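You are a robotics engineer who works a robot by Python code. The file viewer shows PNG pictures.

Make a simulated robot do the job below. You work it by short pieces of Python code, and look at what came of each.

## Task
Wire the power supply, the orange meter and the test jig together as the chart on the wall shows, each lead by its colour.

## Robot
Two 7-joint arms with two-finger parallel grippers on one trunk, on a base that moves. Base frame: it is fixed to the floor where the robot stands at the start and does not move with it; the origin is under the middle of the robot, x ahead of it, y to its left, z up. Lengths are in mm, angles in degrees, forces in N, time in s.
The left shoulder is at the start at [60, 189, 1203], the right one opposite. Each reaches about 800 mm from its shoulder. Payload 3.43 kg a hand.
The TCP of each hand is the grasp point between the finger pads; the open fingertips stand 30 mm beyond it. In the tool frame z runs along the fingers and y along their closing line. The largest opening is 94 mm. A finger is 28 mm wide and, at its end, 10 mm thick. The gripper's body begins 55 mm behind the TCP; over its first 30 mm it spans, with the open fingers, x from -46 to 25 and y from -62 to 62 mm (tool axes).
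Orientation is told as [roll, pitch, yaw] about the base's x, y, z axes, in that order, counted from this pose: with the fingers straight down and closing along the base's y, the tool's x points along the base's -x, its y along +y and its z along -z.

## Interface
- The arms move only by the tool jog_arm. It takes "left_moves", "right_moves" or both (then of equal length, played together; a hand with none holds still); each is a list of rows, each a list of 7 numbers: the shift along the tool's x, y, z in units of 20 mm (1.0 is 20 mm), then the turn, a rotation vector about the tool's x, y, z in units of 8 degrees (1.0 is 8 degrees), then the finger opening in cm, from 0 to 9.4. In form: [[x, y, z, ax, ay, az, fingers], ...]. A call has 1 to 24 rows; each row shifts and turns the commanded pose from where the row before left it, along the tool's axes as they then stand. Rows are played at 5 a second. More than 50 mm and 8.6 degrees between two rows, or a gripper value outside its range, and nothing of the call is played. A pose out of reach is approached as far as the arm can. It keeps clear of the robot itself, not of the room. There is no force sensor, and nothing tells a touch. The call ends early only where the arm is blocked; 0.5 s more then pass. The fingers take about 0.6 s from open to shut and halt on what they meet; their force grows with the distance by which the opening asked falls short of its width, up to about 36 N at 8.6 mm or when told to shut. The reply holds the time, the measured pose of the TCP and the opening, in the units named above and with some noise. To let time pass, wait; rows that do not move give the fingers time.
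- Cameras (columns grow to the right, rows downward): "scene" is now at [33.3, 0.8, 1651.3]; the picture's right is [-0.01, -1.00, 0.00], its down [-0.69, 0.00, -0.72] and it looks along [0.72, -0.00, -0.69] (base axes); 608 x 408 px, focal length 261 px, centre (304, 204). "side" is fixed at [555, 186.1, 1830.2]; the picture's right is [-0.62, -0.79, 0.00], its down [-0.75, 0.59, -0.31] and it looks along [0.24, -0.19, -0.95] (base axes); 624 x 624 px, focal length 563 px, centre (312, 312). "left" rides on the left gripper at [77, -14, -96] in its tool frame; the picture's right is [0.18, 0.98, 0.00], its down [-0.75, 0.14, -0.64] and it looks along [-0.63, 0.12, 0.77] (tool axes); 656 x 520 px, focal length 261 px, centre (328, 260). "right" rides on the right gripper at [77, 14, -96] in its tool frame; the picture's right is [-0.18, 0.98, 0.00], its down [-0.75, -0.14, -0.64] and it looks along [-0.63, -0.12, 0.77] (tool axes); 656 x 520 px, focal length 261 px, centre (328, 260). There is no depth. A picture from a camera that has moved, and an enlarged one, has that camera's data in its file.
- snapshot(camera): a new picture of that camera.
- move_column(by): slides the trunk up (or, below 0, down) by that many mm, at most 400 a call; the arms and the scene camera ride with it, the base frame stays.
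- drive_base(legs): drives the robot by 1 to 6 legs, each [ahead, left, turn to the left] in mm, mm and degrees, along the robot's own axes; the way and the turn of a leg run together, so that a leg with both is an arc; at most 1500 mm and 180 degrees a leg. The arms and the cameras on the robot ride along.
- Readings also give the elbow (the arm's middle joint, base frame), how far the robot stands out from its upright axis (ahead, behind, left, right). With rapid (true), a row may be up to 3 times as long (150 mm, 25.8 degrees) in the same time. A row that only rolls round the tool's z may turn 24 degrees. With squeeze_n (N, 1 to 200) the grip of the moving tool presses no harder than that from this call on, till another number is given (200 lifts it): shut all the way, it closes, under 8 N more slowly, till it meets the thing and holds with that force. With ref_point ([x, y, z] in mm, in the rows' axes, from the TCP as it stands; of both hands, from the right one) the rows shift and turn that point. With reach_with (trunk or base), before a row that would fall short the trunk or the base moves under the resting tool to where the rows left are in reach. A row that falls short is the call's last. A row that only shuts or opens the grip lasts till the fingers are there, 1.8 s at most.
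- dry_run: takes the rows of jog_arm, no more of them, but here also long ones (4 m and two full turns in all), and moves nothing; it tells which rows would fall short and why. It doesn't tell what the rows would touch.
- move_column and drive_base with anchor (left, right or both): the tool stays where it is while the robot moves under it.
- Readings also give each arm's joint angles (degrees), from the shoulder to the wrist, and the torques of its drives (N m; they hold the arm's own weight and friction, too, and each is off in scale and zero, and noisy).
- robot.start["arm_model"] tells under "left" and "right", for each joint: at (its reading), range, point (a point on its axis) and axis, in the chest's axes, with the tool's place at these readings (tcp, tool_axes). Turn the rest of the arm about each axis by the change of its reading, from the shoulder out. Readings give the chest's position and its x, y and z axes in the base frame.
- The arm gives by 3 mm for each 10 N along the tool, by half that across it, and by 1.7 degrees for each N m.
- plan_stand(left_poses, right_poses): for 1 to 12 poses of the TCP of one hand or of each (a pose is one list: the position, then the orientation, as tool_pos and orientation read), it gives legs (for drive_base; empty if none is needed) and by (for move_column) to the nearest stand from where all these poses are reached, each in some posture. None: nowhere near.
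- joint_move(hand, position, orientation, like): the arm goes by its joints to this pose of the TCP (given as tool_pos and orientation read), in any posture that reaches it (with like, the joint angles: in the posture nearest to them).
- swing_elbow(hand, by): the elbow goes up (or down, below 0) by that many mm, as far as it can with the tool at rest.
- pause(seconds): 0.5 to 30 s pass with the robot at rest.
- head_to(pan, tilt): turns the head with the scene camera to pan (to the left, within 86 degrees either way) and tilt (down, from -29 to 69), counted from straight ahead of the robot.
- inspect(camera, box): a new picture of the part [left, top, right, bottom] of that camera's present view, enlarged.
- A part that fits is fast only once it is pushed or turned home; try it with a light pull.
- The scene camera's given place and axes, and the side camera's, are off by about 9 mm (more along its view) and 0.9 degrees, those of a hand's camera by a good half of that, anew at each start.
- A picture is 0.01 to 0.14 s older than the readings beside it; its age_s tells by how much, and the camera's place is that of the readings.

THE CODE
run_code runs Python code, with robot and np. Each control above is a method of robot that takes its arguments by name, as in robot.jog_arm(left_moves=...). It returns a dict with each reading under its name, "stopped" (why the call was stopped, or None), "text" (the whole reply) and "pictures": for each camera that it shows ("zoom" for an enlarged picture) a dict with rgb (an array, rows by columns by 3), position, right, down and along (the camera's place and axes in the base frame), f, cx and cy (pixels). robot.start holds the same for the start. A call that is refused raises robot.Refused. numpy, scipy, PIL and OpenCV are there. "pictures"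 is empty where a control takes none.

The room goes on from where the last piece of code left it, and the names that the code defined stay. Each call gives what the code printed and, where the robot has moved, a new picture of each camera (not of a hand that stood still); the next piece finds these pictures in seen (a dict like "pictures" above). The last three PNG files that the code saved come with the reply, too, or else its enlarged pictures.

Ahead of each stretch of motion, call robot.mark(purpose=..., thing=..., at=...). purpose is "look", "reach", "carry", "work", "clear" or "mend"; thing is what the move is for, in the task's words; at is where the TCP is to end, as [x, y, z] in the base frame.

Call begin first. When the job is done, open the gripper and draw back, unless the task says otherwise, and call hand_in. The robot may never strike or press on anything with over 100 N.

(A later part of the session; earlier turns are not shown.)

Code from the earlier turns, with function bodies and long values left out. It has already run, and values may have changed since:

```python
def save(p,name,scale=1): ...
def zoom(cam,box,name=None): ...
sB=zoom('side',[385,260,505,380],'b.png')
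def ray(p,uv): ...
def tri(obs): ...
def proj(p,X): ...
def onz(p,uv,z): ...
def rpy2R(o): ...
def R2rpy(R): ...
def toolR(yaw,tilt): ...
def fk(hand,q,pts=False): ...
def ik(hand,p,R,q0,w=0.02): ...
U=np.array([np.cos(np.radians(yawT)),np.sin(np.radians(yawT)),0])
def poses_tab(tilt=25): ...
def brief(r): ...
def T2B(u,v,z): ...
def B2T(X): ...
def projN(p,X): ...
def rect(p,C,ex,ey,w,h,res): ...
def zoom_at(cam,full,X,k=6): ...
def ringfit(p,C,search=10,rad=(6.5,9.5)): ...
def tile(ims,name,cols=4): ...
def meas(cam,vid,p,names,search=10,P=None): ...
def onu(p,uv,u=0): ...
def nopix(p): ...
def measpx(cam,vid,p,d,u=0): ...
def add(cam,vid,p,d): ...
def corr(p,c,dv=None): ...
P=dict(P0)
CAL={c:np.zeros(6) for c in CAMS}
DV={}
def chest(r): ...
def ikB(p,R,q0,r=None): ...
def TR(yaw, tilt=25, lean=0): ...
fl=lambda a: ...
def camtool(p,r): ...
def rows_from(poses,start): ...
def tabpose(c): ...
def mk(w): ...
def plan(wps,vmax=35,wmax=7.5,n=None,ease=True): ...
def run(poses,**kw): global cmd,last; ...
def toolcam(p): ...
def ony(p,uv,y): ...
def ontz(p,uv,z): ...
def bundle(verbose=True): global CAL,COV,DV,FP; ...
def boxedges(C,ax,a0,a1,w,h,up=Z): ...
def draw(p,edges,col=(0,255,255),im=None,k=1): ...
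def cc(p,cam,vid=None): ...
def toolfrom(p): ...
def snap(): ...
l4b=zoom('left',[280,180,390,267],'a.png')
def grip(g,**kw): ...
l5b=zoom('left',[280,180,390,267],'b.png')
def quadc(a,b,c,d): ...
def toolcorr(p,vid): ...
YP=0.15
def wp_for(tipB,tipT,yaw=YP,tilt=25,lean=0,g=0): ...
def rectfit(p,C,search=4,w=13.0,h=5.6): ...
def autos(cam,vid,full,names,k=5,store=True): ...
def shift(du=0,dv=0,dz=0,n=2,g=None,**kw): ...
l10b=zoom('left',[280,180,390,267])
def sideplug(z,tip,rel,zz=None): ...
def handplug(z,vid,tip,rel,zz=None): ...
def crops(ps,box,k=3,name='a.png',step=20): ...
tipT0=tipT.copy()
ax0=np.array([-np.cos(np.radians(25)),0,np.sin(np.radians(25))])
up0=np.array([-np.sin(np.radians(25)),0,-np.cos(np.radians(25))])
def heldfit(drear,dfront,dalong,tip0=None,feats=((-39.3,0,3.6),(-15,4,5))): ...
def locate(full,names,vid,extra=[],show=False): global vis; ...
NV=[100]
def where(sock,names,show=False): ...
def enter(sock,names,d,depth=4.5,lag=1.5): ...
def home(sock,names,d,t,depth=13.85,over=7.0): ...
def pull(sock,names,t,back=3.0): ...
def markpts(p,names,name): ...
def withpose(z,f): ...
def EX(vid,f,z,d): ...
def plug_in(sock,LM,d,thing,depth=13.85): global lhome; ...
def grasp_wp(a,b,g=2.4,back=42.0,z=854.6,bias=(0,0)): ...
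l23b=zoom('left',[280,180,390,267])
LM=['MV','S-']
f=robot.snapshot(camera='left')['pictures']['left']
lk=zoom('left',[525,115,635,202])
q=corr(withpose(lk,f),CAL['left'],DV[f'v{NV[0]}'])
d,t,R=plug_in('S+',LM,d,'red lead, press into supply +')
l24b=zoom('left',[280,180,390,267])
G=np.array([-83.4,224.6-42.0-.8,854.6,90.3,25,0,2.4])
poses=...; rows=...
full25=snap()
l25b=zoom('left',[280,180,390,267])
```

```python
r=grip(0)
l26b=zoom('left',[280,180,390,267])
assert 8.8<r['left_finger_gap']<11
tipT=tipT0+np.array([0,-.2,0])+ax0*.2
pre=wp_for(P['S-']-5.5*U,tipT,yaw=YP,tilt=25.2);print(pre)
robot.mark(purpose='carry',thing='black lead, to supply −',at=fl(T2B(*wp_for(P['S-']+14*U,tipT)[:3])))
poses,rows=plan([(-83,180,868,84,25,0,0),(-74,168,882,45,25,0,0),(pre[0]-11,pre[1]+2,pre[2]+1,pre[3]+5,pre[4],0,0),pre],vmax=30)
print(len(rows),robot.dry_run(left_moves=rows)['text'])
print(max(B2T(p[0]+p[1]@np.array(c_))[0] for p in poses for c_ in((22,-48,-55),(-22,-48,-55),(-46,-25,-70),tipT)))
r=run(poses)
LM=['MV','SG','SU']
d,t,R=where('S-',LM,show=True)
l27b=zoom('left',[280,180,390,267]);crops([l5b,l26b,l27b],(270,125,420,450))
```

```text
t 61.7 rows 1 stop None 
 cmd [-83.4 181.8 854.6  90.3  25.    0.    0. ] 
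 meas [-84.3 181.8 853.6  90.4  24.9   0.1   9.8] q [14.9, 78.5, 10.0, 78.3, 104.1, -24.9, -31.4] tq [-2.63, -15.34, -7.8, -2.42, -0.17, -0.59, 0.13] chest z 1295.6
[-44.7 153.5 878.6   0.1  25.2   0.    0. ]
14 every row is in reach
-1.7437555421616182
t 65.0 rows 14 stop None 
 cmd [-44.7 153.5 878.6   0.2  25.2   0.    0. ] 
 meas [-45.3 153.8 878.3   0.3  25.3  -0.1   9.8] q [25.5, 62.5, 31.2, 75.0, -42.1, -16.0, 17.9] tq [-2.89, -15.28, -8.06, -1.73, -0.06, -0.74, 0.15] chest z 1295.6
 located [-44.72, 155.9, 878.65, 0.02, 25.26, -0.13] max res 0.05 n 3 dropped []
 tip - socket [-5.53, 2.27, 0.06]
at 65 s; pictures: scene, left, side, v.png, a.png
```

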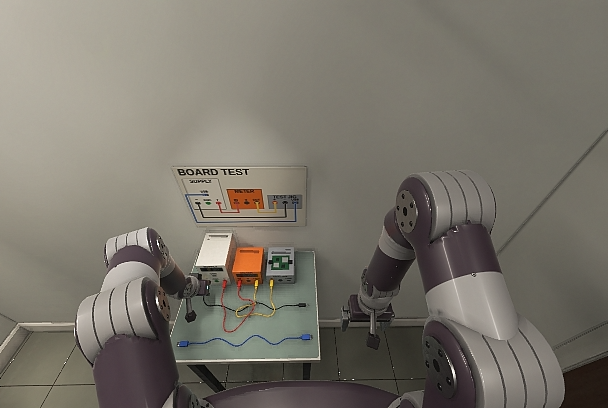

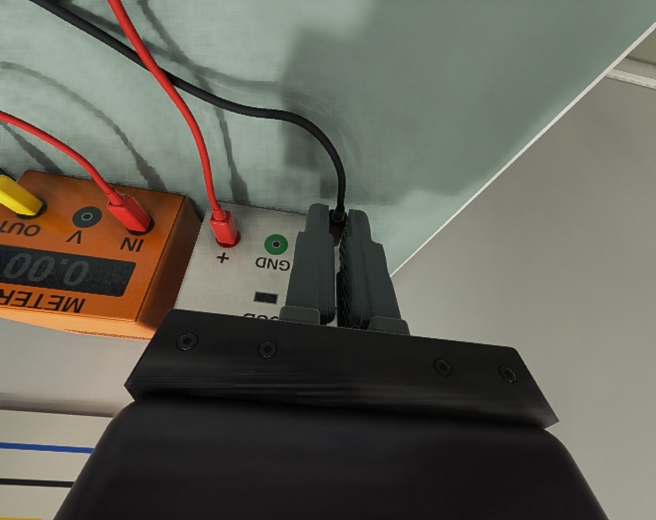

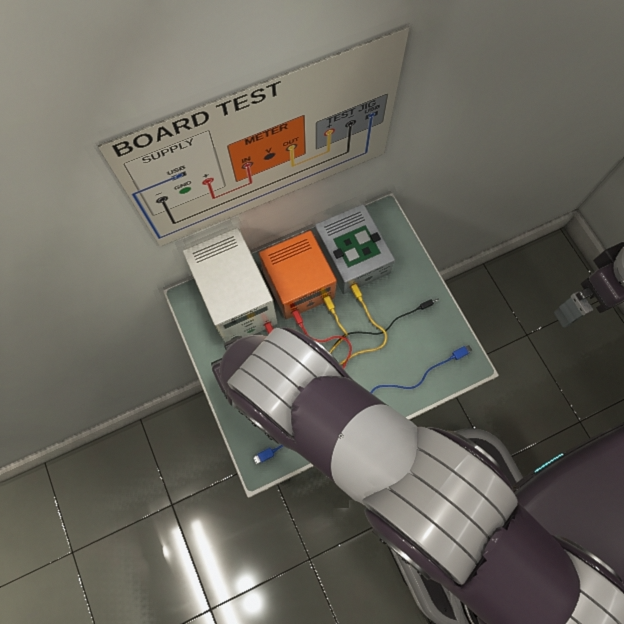

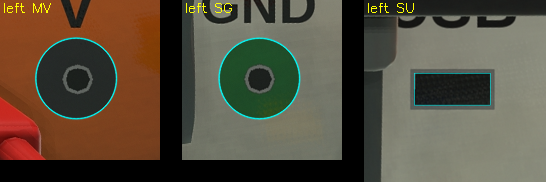

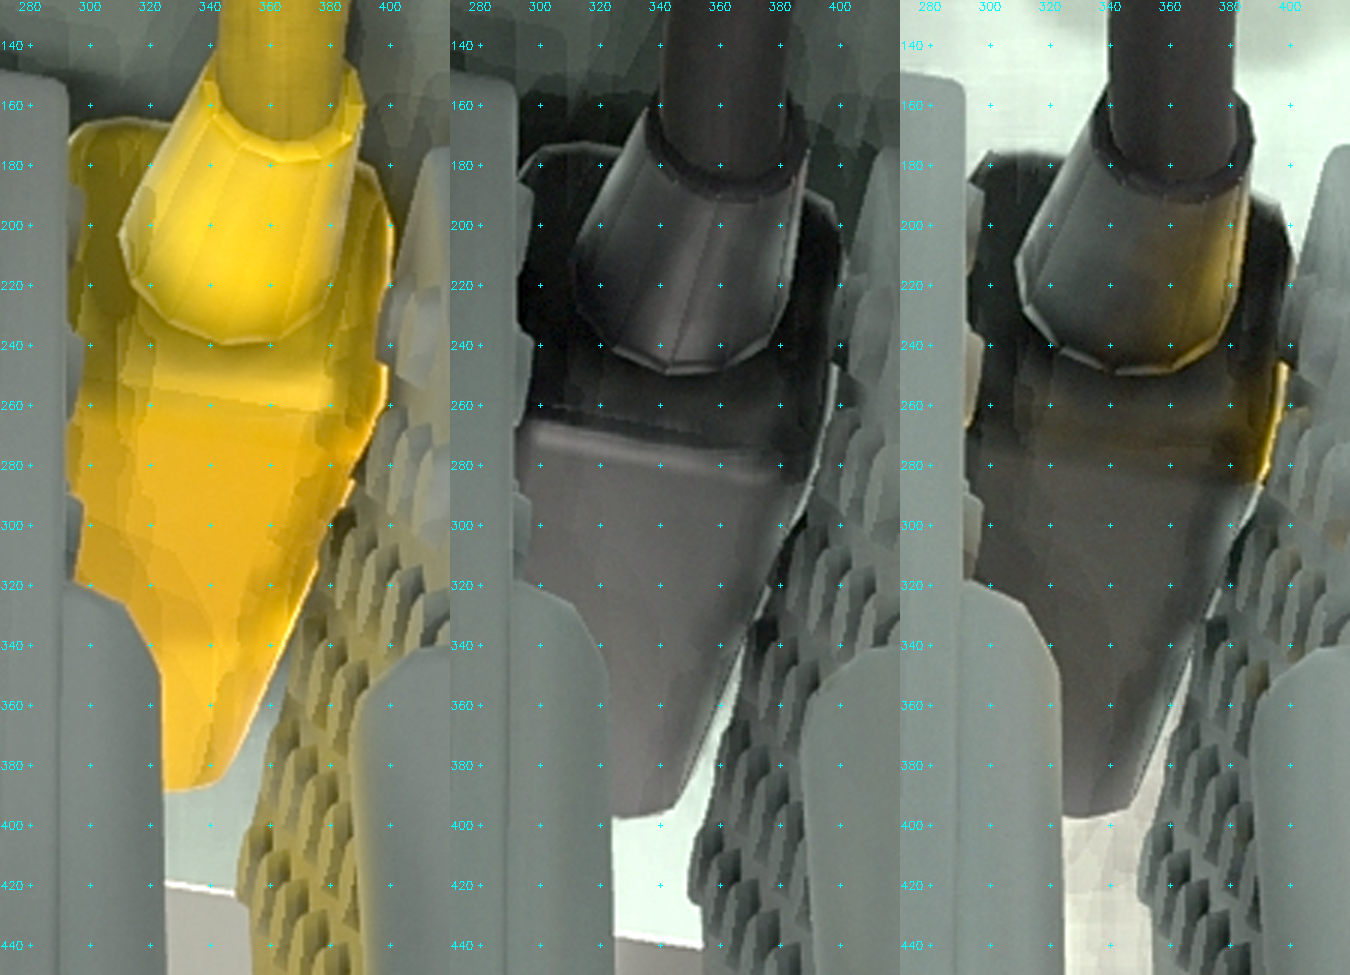

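```python
tipT,x=heldfit((-.5,10),(4,9),.7)
tipT=tipT+np.array([0,-.25,0]);print(tipT)
d=B2T(t+R@tipT)-B2T(P['S-']);print(d)
r=shift(du=-d[0]-2.2,dv=-d[1]+.4,dz=-d[2],n=2)
d,t,R=where('S-',LM)
```

```text
tip dy,dup [0.87, 0.68] pitch up, yaw left [0.11, 1.09]
[-27.1   1.1  44.3]
[-5.   3.1  0.7]
t 65.9 rows 2 stop None 
 cmd [-41.8 150.8 877.9   0.2  25.2   0.    0. ] 
 meas [-41.6 152.1 877.9   0.4  25.3  -0.1   9.7] q [24.8, 62.9, 30.8, 74.7, -42.0, -15.5, 18.6] tq [-2.66, -15.1, -8.07, -2.89, -0.15, -0.6, 0.17] chest z 1295.6
 located [-40.93, 152.67, 878.7, 0.11, 25.2, -0.11] max res 0.05 n 3 dropped []
 tip - socket [-1.27, -0.05, 0.74]
at 66 s; pictures: scene, left, side, 344_zoom.png, 345_zoom.png, 346_zoom.png
```

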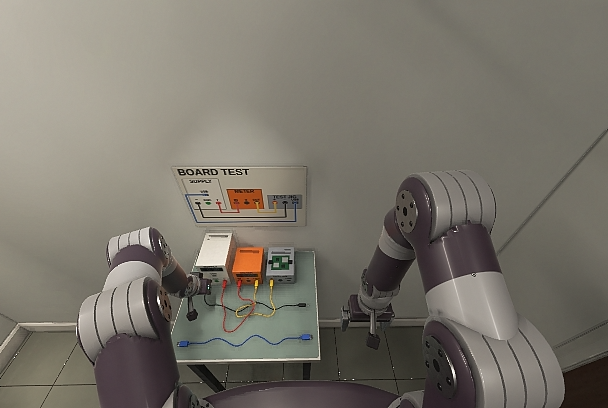

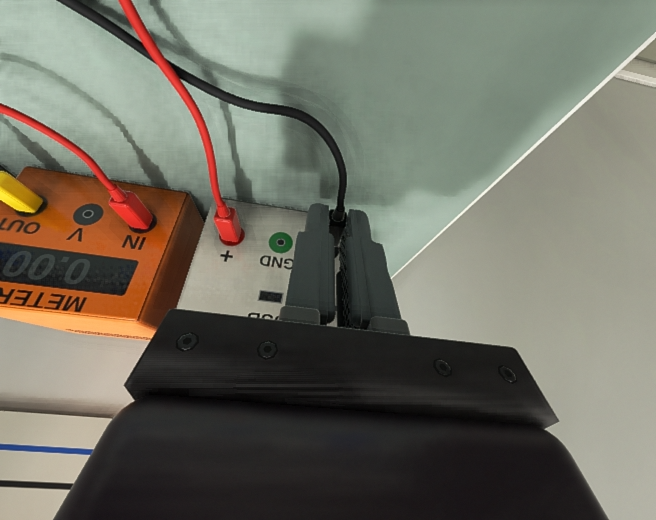

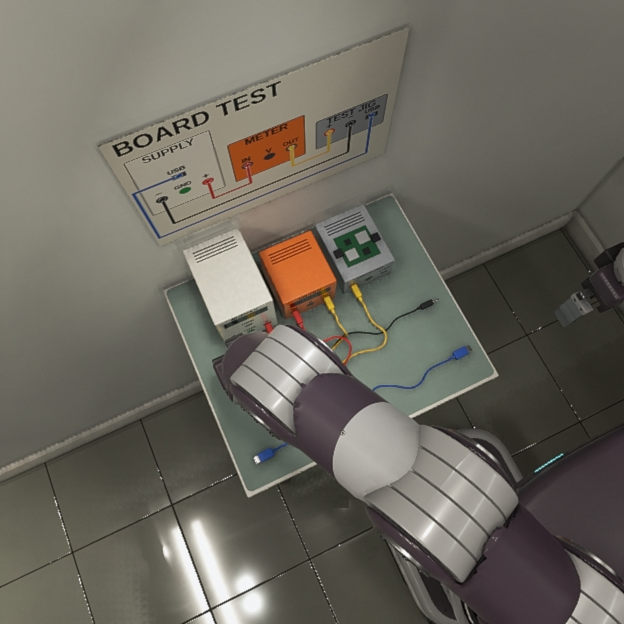

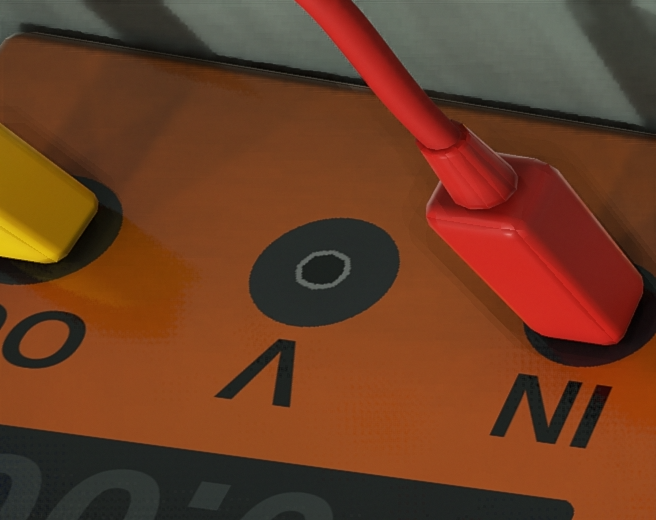

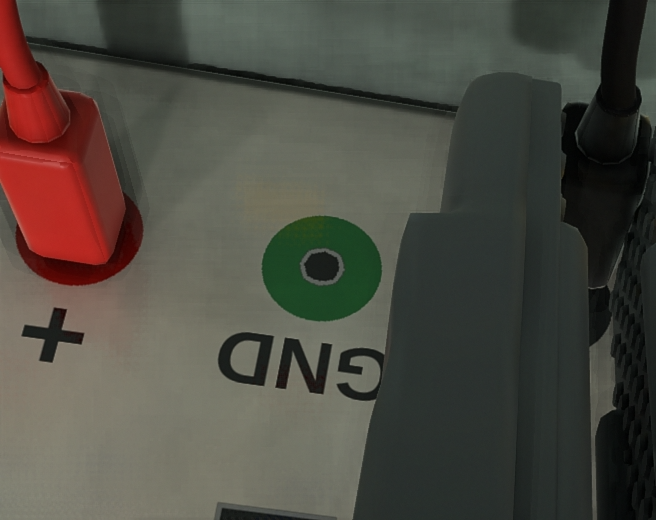

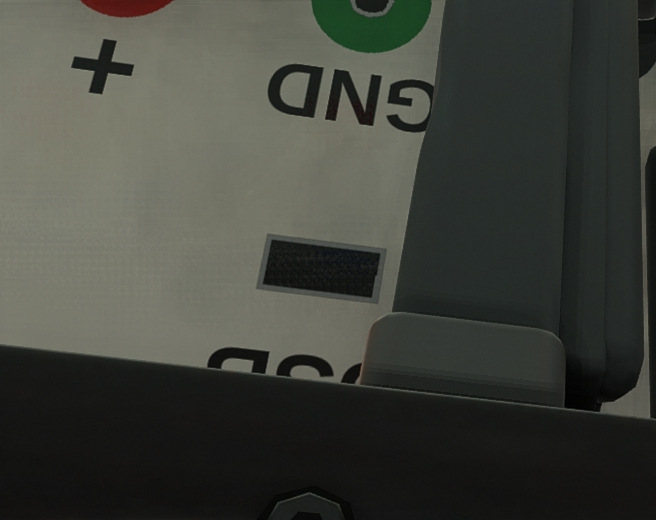

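```python
d2=d.copy();d2[1]-=.4;d2[2]-=.1
d,t,R=plug_in('S-',LM,d2,'black lead, press into supply −')
l28b=zoom('left',[280,180,390,267]);crops([l27b,l28b,l10b],(270,125,420,450))
s28=zoom('side',[380,270,484,374],'b.png')
```

```text
t 66.8 rows 4 stop None 
 cmd [-34.6 151.2 877.3   0.2  25.2   0.    0. ] 
 meas [-34.9 151.5 877.6   0.5  25.1  -0.1   9.7] q [24.4, 64.3, 28.9, 74.3, -43.6, -14.7, 20.7] tq [-3.2, -15.58, -9.21, -2.81, -0.11, -1.13, 0.13] chest z 1294.9
 located [-34.91, 152.96, 877.92, 0.14, 25.09, -0.11] max res 0.04 n 3 dropped []
 tip - socket [4.7, 0.25, -0.12]
t 68.0 rows 5 stop None 
 cmd [-18.8 151.2 877.3   0.2  25.2   0.    0. ] 
 meas [-24.2 153.3 877.9   0.5  24.6   0.1   9.7] q [23.6, 67.5, 24.0, 74.2, -48.0, -12.8, 26.1] tq [-5.66, -19.42, -12.76, -6.4, 0.07, -3.07, 0.08] chest z 1295.5
 located [-25.07, 153.03, 878.11, 0.28, 24.68, -0.03] max res 0.06 n 3 dropped []
 tip - socket [14.33, 0.47, -0.24]
t 68.7 rows 3 stop None 
 cmd [-28.5 151.2 877.3   0.2  25.2   0.    0. ] 
 meas [-24.5 153.3 877.6   0.5  25.2   0.    9.7] q [23.9, 65.7, 26.8, 73.9, -45.2, -13.9, 22.8] tq [-3.55, -14.84, -7.93, -1.85, -0.35, -0.98, 0.15] chest z 1295.5
 located [-25.29, 153.06, 877.88, 0.2, 25.17, 0.02] max res 0.03 n 3 dropped []
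 tip - socket [14.35, 0.46, -0.09]
at 69 s; pictures: scene, left, side, a.png, b.png
```

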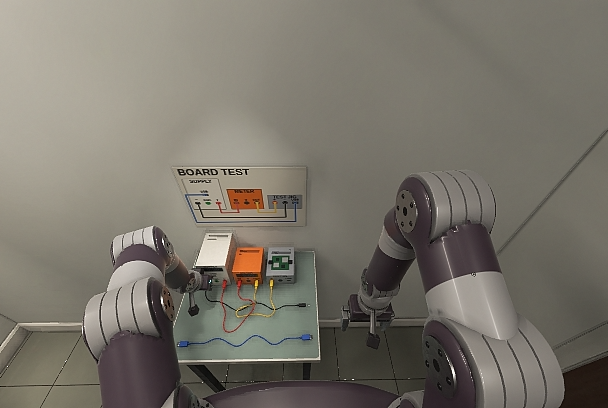

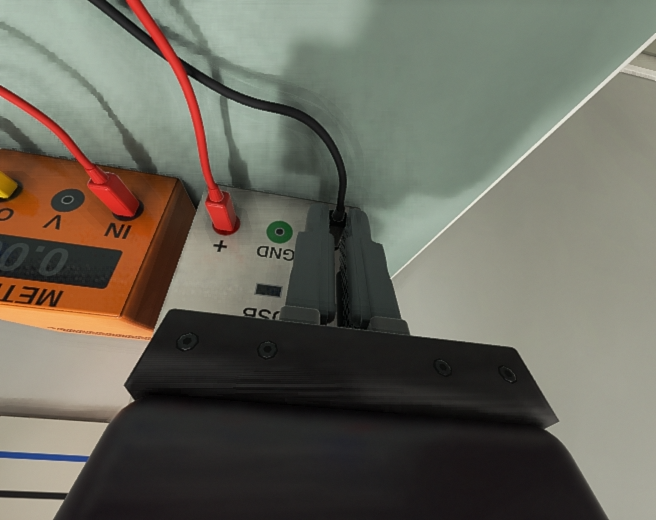

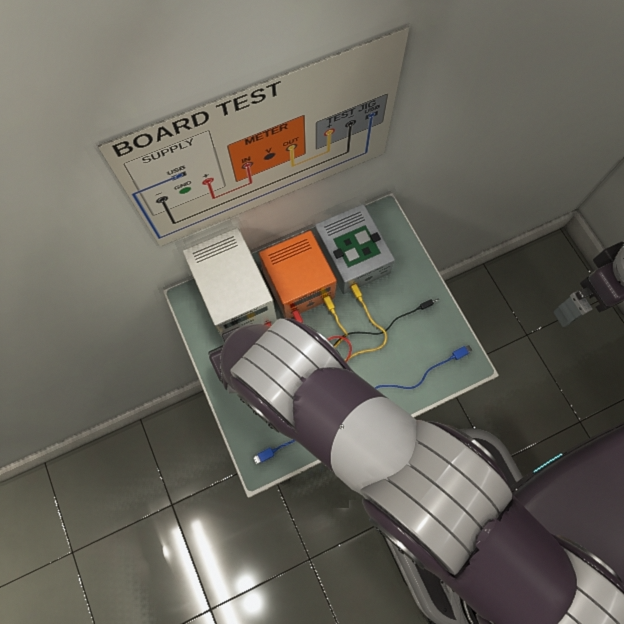

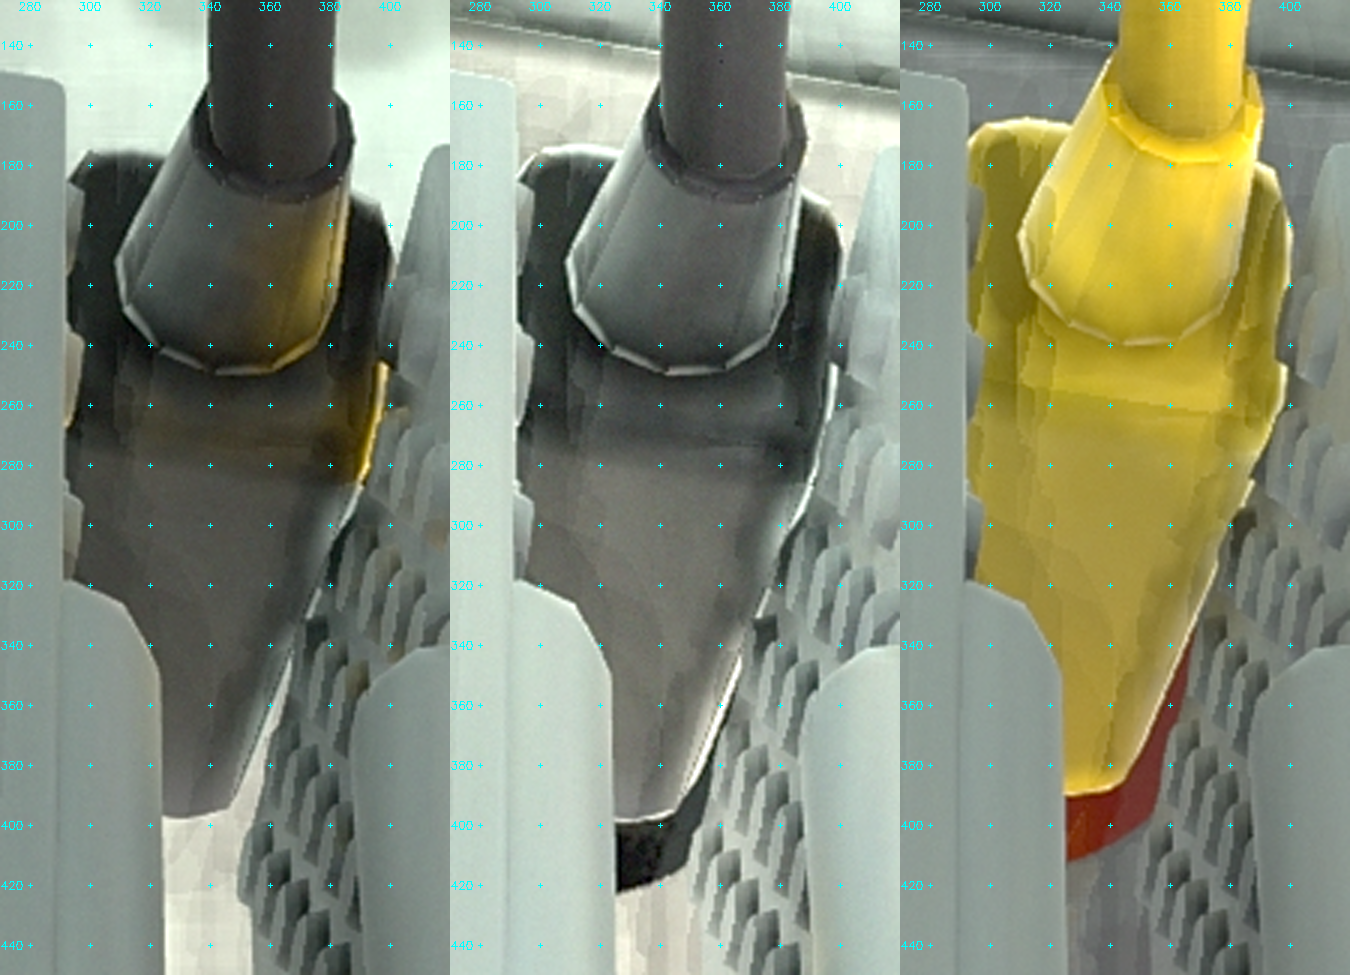

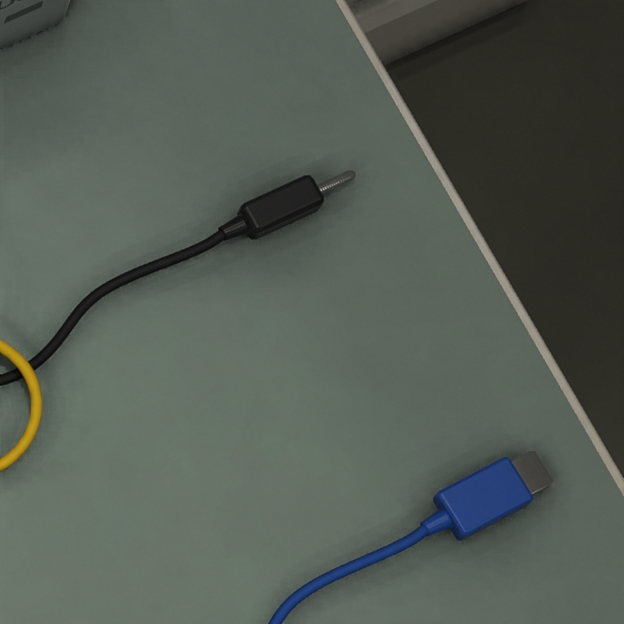

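```python
r=shift(du=-1.2,n=1)
d,t,R=where('S-',LM)
a,b=sideplug(s28,(355,174),(221,234))
print(B2T(P['kR_tip']),B2T(P['kR_rel']))
sideplug(sB,(281,203),(166,255))
assert d[0]>14.0
G=np.array([-81.8,-227.9+42.3,854.6,-89.8,25,0,2.4])
print(G)
poses,rows=plan([(-42,152,903,0,25,0,2.0),(-85,70,930,-12,25,0,2.2),(-92,-90,925,-55,25,0,2.4),(G[0],G[1]+12,890,G[3]+6,25,0,2.4),(G[0],G[1]+2,868,G[3],25,0,2.4),G],vmax=32)
print(len(rows),robot.dry_run(left_moves=rows)['text'])
print(max(B2T(p[0]+p[1]@np.array(c_))[0] for p in poses for c_ in((22,48,-55),(-22,48,-55),(-46,25,-70))))
```

```text
t 69.1 rows 1 stop None 
 cmd [-29.7 151.2 877.3   0.2  25.2   0.    0. ] 
 meas [-25.8 152.2 877.9   0.4  25.7  -0.    9.7] q [24.0, 65.4, 27.6, 73.6, -44.2, -14.5, 21.8] tq [-2.13, -13.49, -5.7, -0.59, -0.32, 0.04, 0.12] chest z 1295.6
 located [-25.76, 153.09, 877.65, 0.23, 25.66, 0.01] max res 0.06 n 3 dropped []
 tip - socket [14.13, 0.52, 0.04]
[ -81.5 -227.9  825.2] [ -81.2 -179.9  825.2] yaw -90.3 len 48.0
[ -81.3 -227.9  825.1] [ -81.5 -180.   824.9]
[ -81.4 -227.6  825.2] [ -81.4 -180.   825.2] yaw -90.1 len 47.6
[ -81.8 -185.6  854.6  -89.8   25.     0.     2.4]
16 every row is in reach
-22.42598630240799
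at 69 s; pictures: scene, side, 369_zoom.png, 370_zoom.png, 371_zoom.png
```

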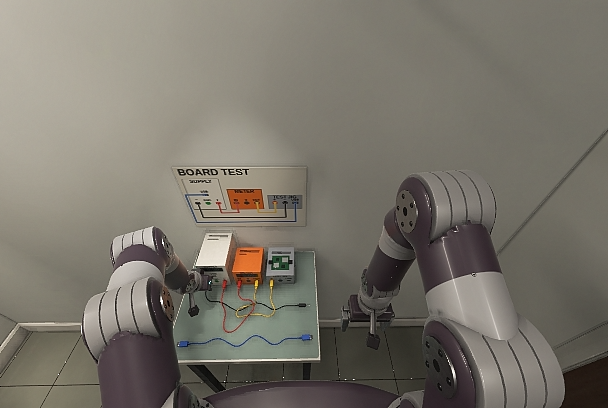

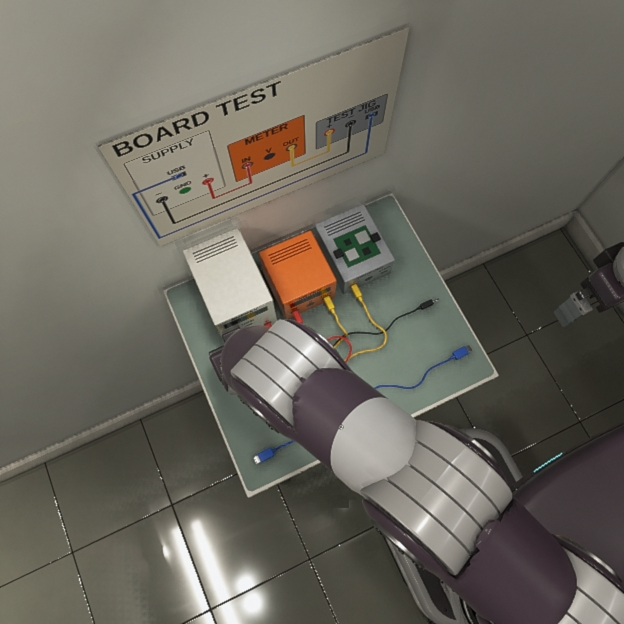

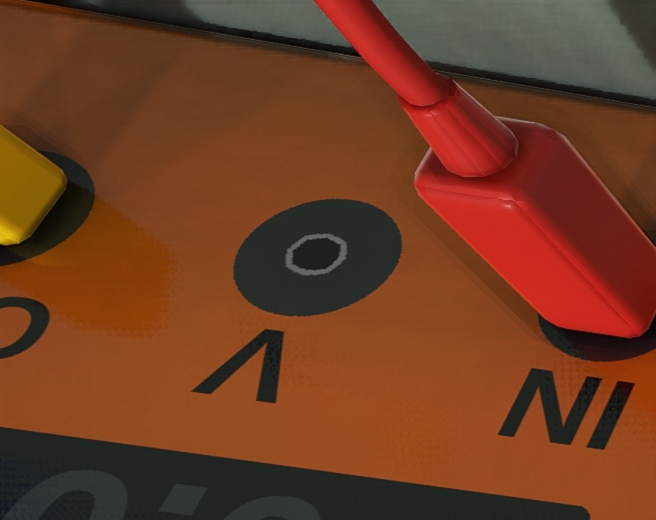

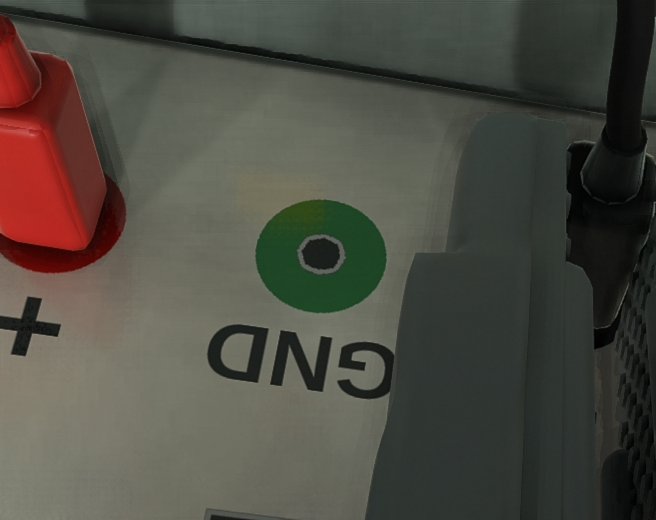

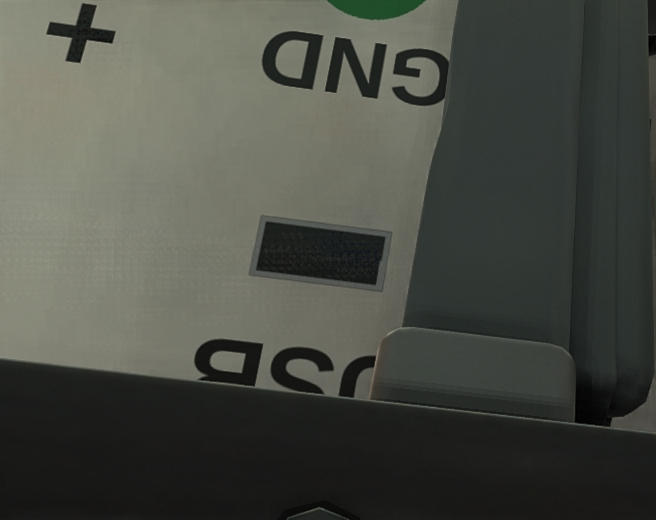

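```python
robot.mark(purpose='clear',thing='black lead, left plug',at=fl(T2B(-42,152,903)))
r=grip(2.0)
robot.mark(purpose='reach',thing='black lead, right plug',at=fl(T2B(*G[:3])))
poses,rows=plan([(-42,152,903,0,25,0,2.0),(-85,70,932,-12,25,0,2.2),(-92,-90,927,-55,25,0,2.4),(G[0],G[1]+12,890,G[3]+6,25,0,2.4),(G[0],G[1]+2,868,G[3],25,0,2.4),G],vmax=28)
r=run(poses);full29=snap()
l29b=zoom('left',[280,180,390,267]);tile([l4b['rgb'],l29b['rgb']],'a.png')
t29,R29=locate(full29,['JU'],'l29',show=True)
```

```text
t 69.8 rows 1 stop None 
 cmd [-29.7 151.2 877.3   0.2  25.2   0.    2. ] 
 meas [-28.4 151.  877.    0.2  25.1  -0.2  19.9] q [23.9, 65.4, 27.4, 74.0, -44.6, -14.1, 22.2] tq [-2.2, -14.93, -7.93, -1.88, -0.2, -0.54, 0.17] chest z 1295.6
t 73.5 rows 17 stop None 
 cmd [ -81.8 -185.6  854.6  -89.8   25.     0.     2.4] 
 meas [ -81.2 -183.6  854.7  -89.9   25.2   -0.2   23.5] q [-12.3, 77.3, 11.7, 78.6, -104.3, -25.4, 29.5] tq [-1.75, -16.04, -7.57, -1.71, -0.04, -0.5, 0.11] chest z 1294.6
 from picture [-80.27, -184.51, 855.96, -89.92, 25.09, 0.03]
 located [-80.72, -184.47, 855.24, -89.94, 25.06, -0.03] max res 0.01 n 1 dropped []
at 74 s; pictures: scene, left, side, a.png, v.png
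```

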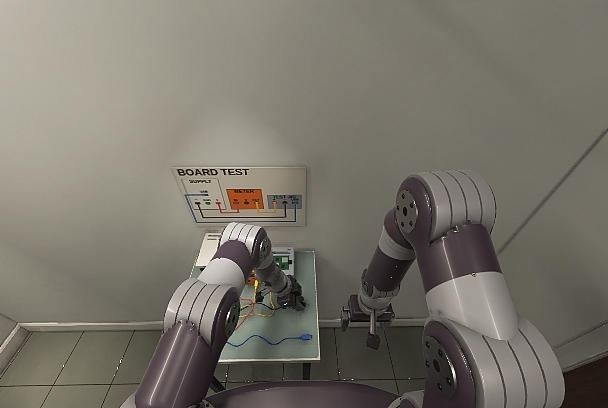

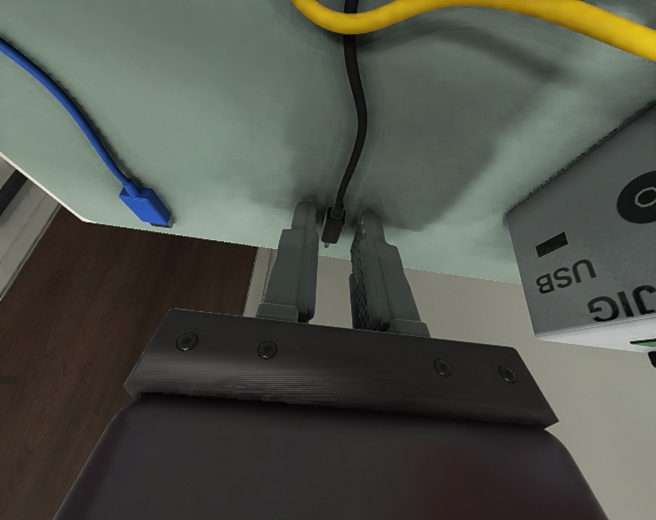

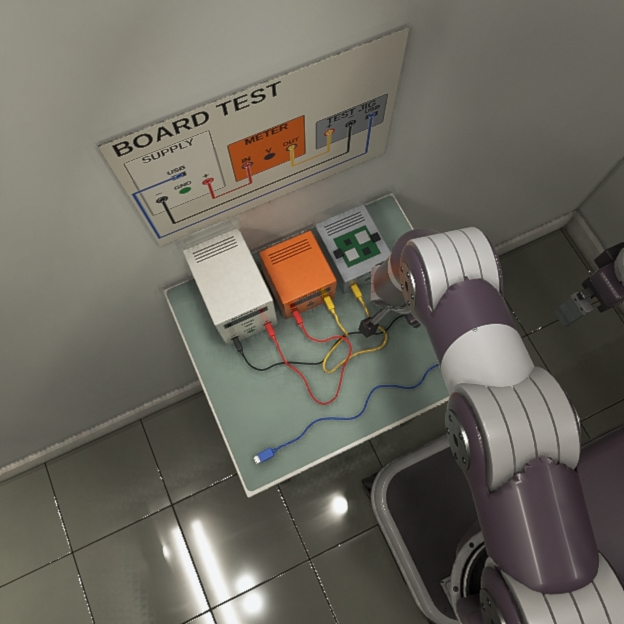

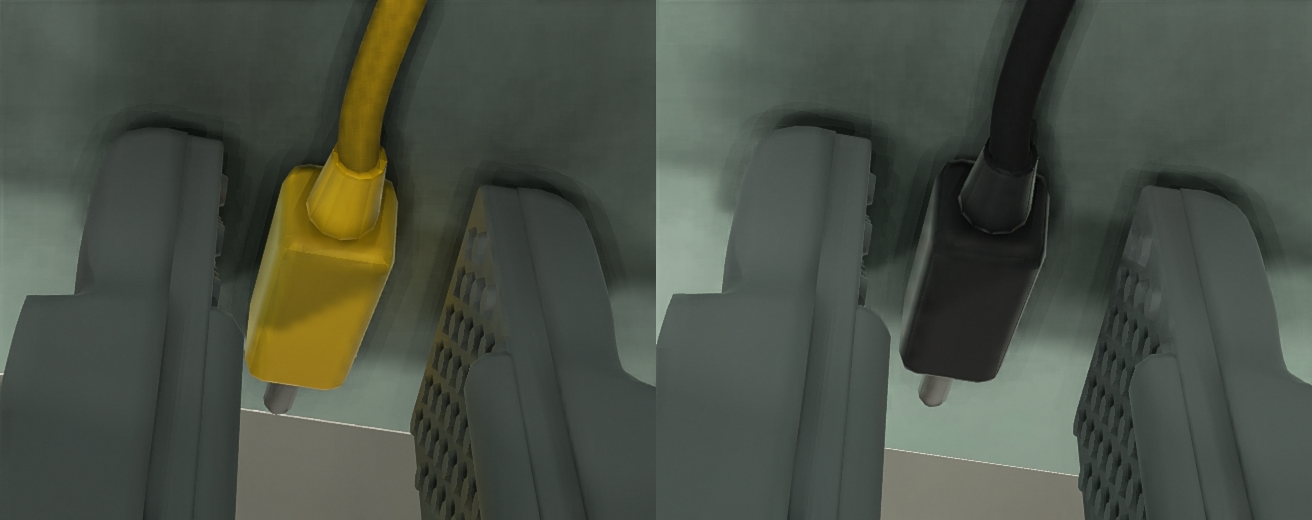

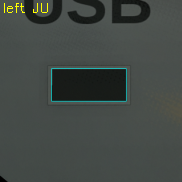

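```python
r=grip(0)
l30b=zoom('left',[280,180,390,267])
assert 8.8<r['left_finger_gap']<11
tipT=tipT0+np.array([0,-.2,0])+ax0*.8-up0*1.0
pre=wp_for(P['J-']-5.5*U,tipT,yaw=YP,tilt=25.2);print(pre)
robot.mark(purpose='carry',thing='black lead, to test jig −',at=fl(T2B(*wp_for(P['J-']+14*U,tipT)[:3])))
poses,rows=plan([(-82,-183,868,-84,25,0,0),(-76,-152,882,-45,25,0,0),(pre[0]-11,pre[1]-3,pre[2]+1,pre[3]-5,pre[4],0,0),pre],vmax=30)
print(len(rows),robot.dry_run(left_moves=rows)['text'])
r=run(poses)
LM=['JU','MV','SG','SU']
d,t,R=where('J-',LM,show=True)
l31b=zoom('left',[280,180,390,267]);crops([l5b,l30b,l31b],(270,125,420,450))
```

```text
t 74.1 rows 1 stop None 
 cmd [ -81.8 -185.6  854.6  -89.8   25.     0.     0. ] 
 meas [ -81.1 -183.8  854.9  -89.7   25.3    0.     9.8] q [-12.3, 77.3, 11.6, 78.6, -104.5, -25.4, 29.7] tq [-2.33, -15.92, -7.79, -1.99, 0.03, -0.59, 0.12] chest z 1294.6
[ -44.2 -119.1  879.6    0.1   25.2    0.     0. ]
13 every row is in reach
t 77.1 rows 13 stop None 
 cmd [ -44.2 -119.1  879.6    0.2   25.2    0.     0. ] 
 meas [ -43.7 -117.8  879.6    0.1   24.9   -0.1    9.8] q [-17.1, 57.1, 39.8, 73.8, 25.8, -16.3, -9.2] tq [-2.15, -14.9, -7.45, -2.13, -0.24, -0.71, 0.18] chest z 1294.6
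 located [-43.68, -118.94, 879.78, -0.06, 24.88, -0.13] max res 0.12 n 4 dropped []
 tip - socket [-5.17, -0.07, -0.08]
at 77 s; pictures: scene, left, side, v.png, a.png
```

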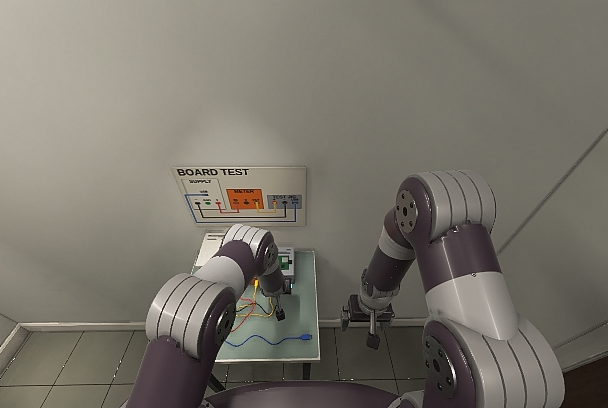

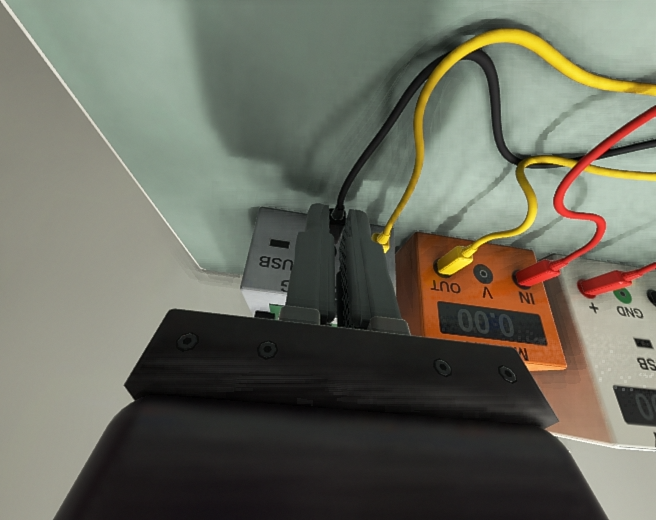

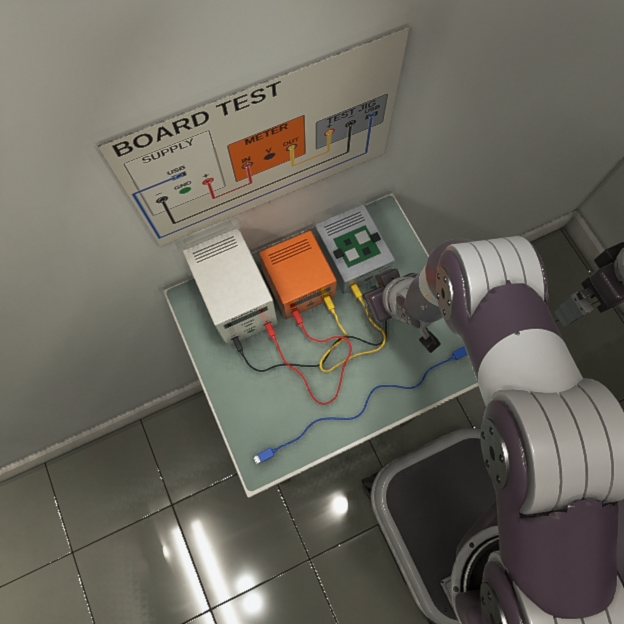

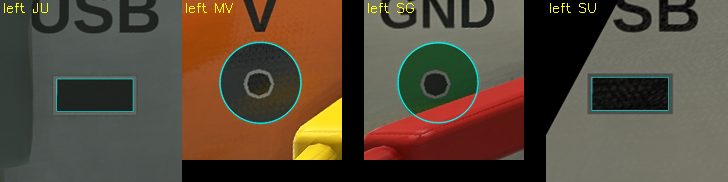

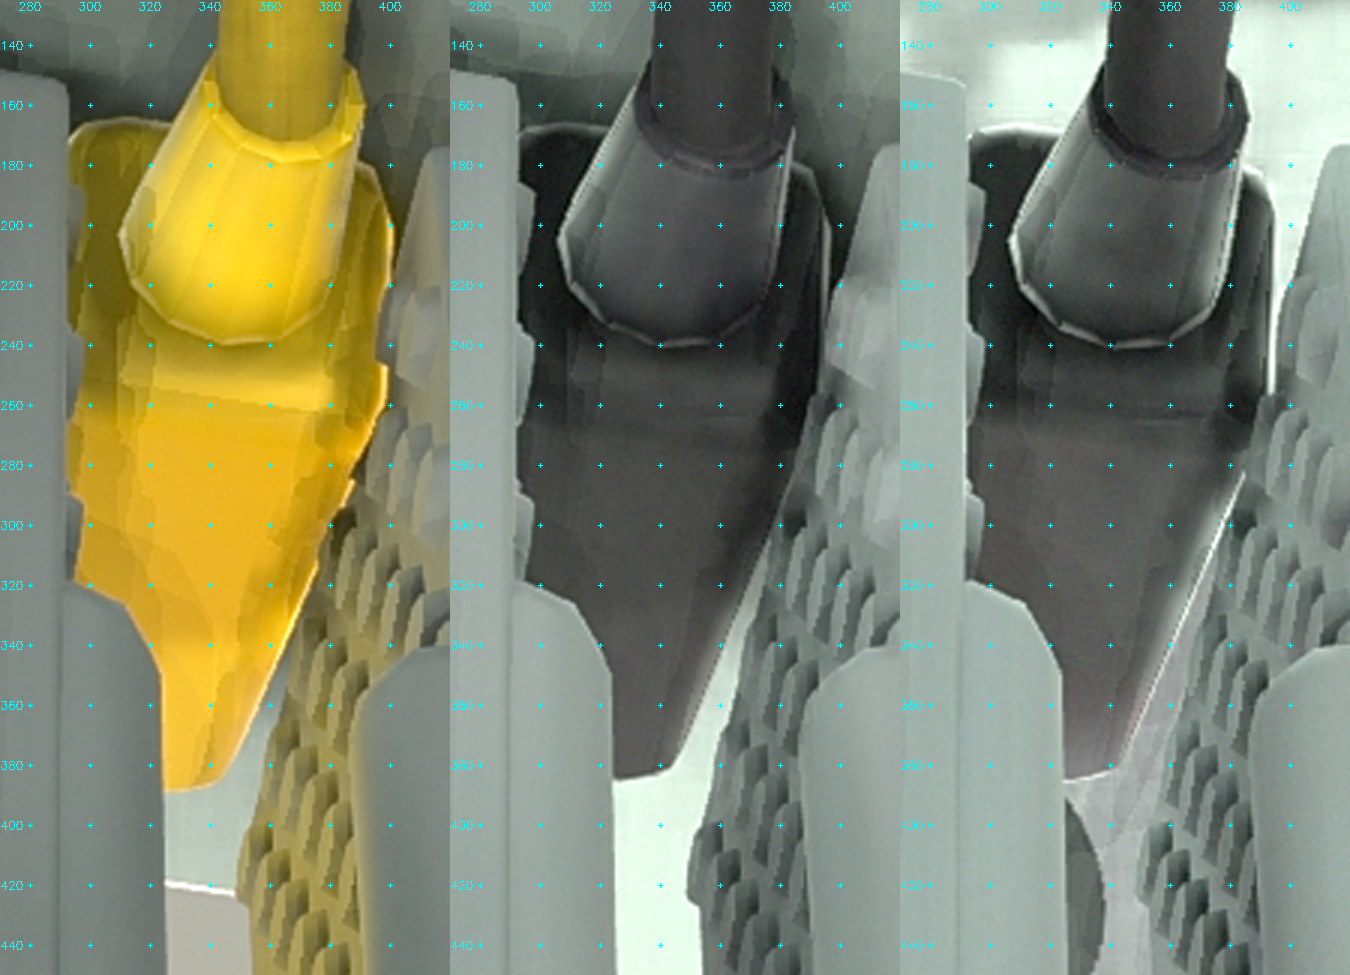

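```python
tipT,x=heldfit((-3,1.5),(-1,-3.5),1.3)
tipT=tipT+np.array([0,-.35,0]);print(tipT)
d=B2T(t+R@tipT)-B2T(P['J-']);print(d)
LM=['JU','MV','SU']
d2=d.copy();d2[1]+=.15
d,t,R=plug_in('J-',LM,d2,'black lead, press into test jig −')
l32b=zoom('left',[280,180,390,267]);crops([l31b,l32b,l10b],(270,125,420,450))
s32=zoom('side',[215,400,319,504],'b.png')
```

```text
tip dy,dup [0.16, -1.43] pitch up, yaw left [-1.04, 0.32]
[-26.8   0.3  46.5]
[-4.7 -0.1 -0.5]
t 78.2 rows 4 stop None 
 cmd [ -33.5 -119.2  880.1    0.2   25.2    0.     0. ] 
 meas [ -35.3 -118.9  880.3    0.1   24.9   -0.1    9.8] q [-16.7, 58.6, 37.7, 73.1, 27.8, -15.0, -11.7] tq [-1.58, -15.9, -9.98, -3.75, -0.17, -1.32, 0.09] chest z 1295.2
 located [-33.43, -120.05, 879.65, 1.04, 24.86, 0.37] max res 0.59 n 3 dropped []
 tip - socket [5.55, -0.06, -0.65]
t 79.5 rows 5 stop None 
 cmd [ -18.1 -119.2  880.1    0.2   25.2    0.     0. ] 
 meas [ -26.2 -118.8  881.2   -0.2   24.5   -0.2    9.8] q [-16.1, 61.0, 34.1, 72.3, 31.0, -12.7, -15.6] tq [-0.28, -19.65, -14.72, -8.18, -0.24, -3.22, 0.09] chest z 1295.2
 located [-29.16, -116.13, 882.01, -2.02, 24.76, -1.91] max res 1.58 n 3 dropped []
 tip - socket [9.73, 0.29, 1.64]
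not home yet
at 79 s; pictures: scene, left, side, a.png, b.png
```

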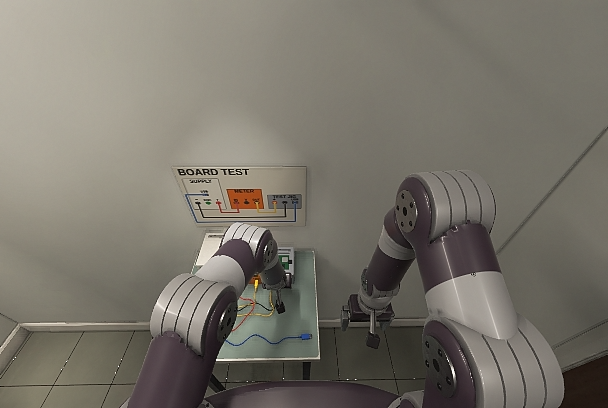

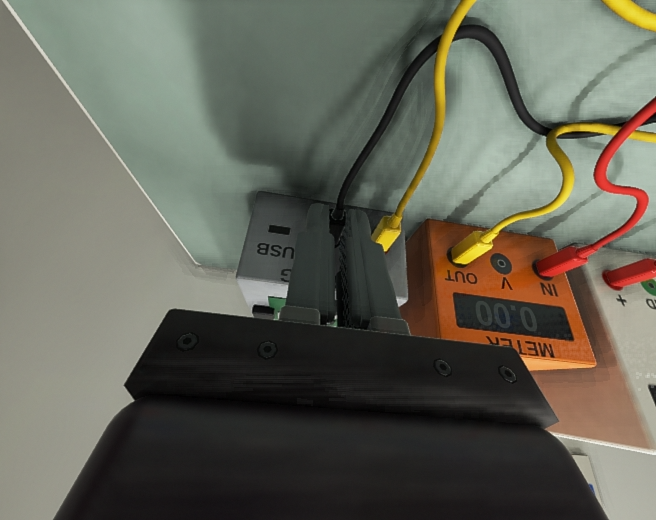

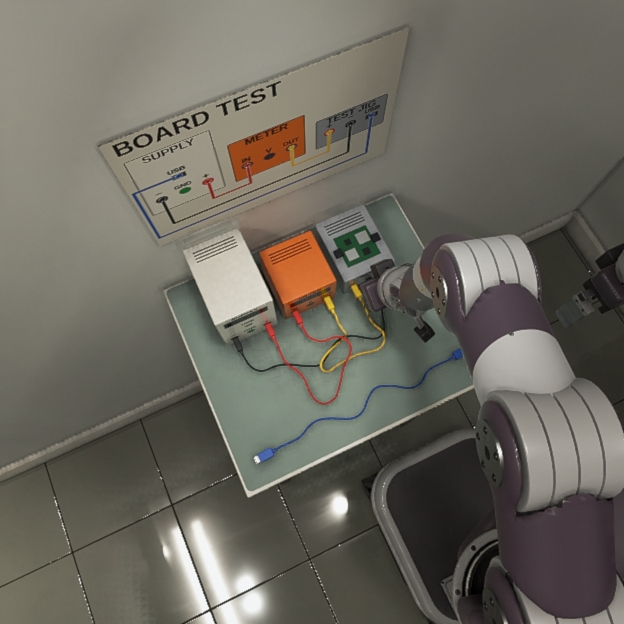

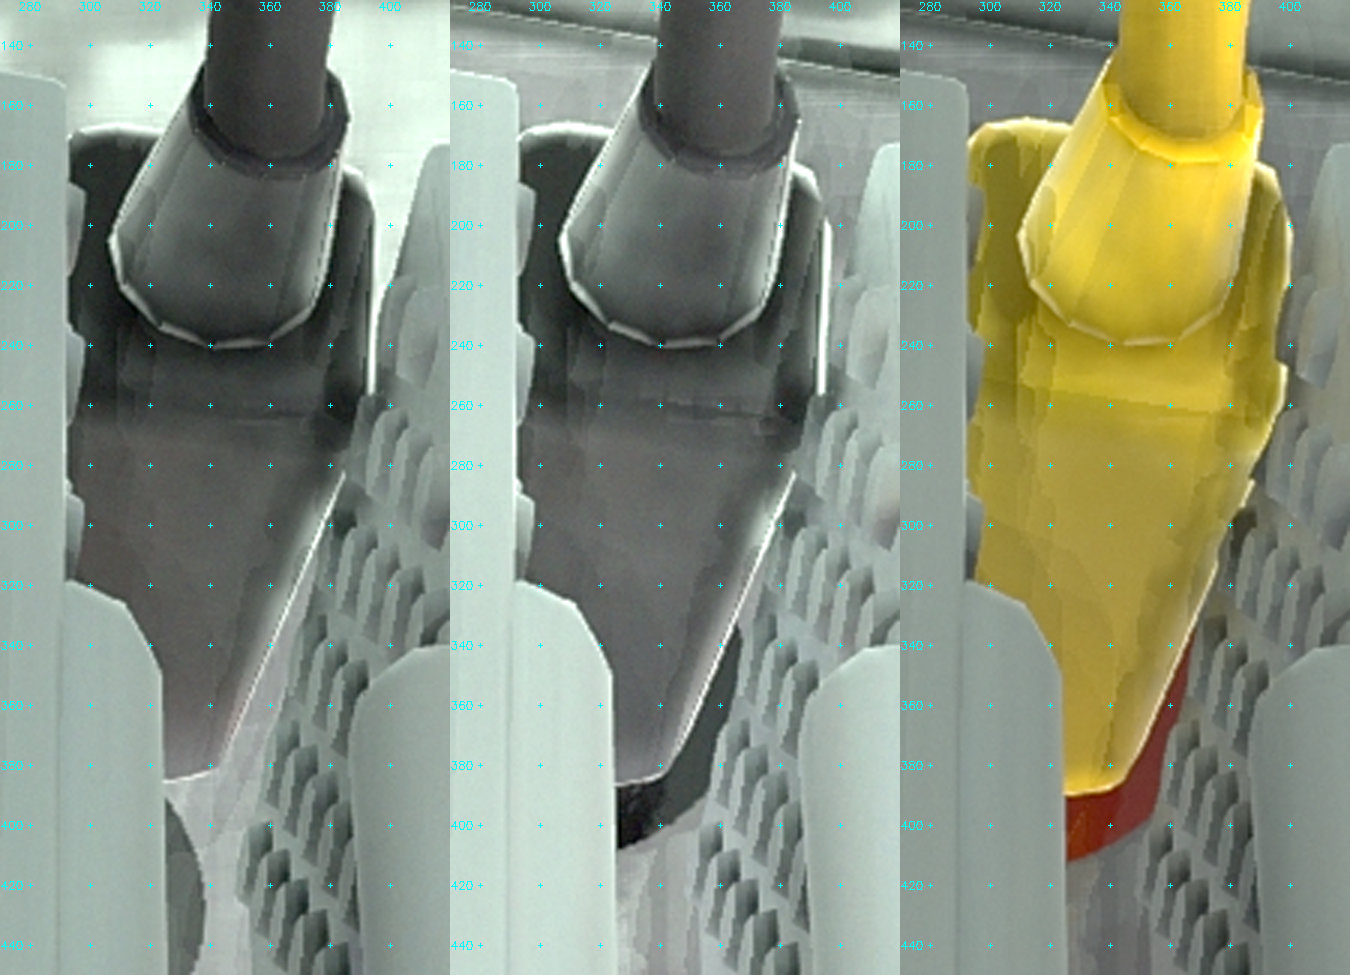

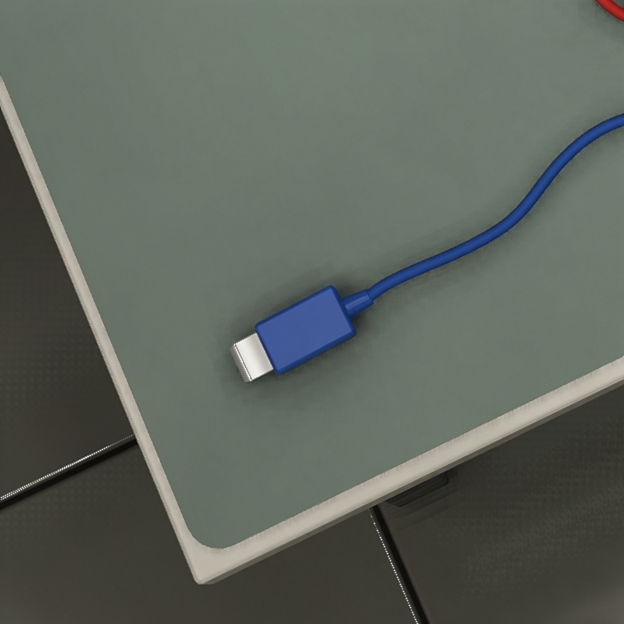

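```python
LM=['JU','MV']
d,t,R=where('J-',LM,show=True)
if d[0]>13.2: d,t,R=pull('J-',LM,t,back=3.2)
```

```text
located [-25.19, -119.02, 880.38, 0.02, 24.32, -0.02] max res 0.01 n 2 dropped []
 tip - socket [13.52, -0.02, -0.34]
t 80.2 rows 3 stop None 
 cmd [ -28.8 -119.2  880.1    0.2   25.2    0.     0. ] 
 meas [ -26.6 -118.8  880.8    0.    25.1    0.1    9.8] q [-16.4, 59.6, 36.3, 72.5, 28.9, -14.4, -13.1] tq [-3.28, -15.69, -7.88, -1.67, -0.26, -0.57, 0.15] chest z 1295.5
 located [-25.63, -118.94, 880.08, -0.02, 24.93, -0.06] max res 0.01 n 2 dropped []
 tip - socket [13.4, 0.01, -0.17]
at 80 s; pictures: scene, right, side, v.png
```

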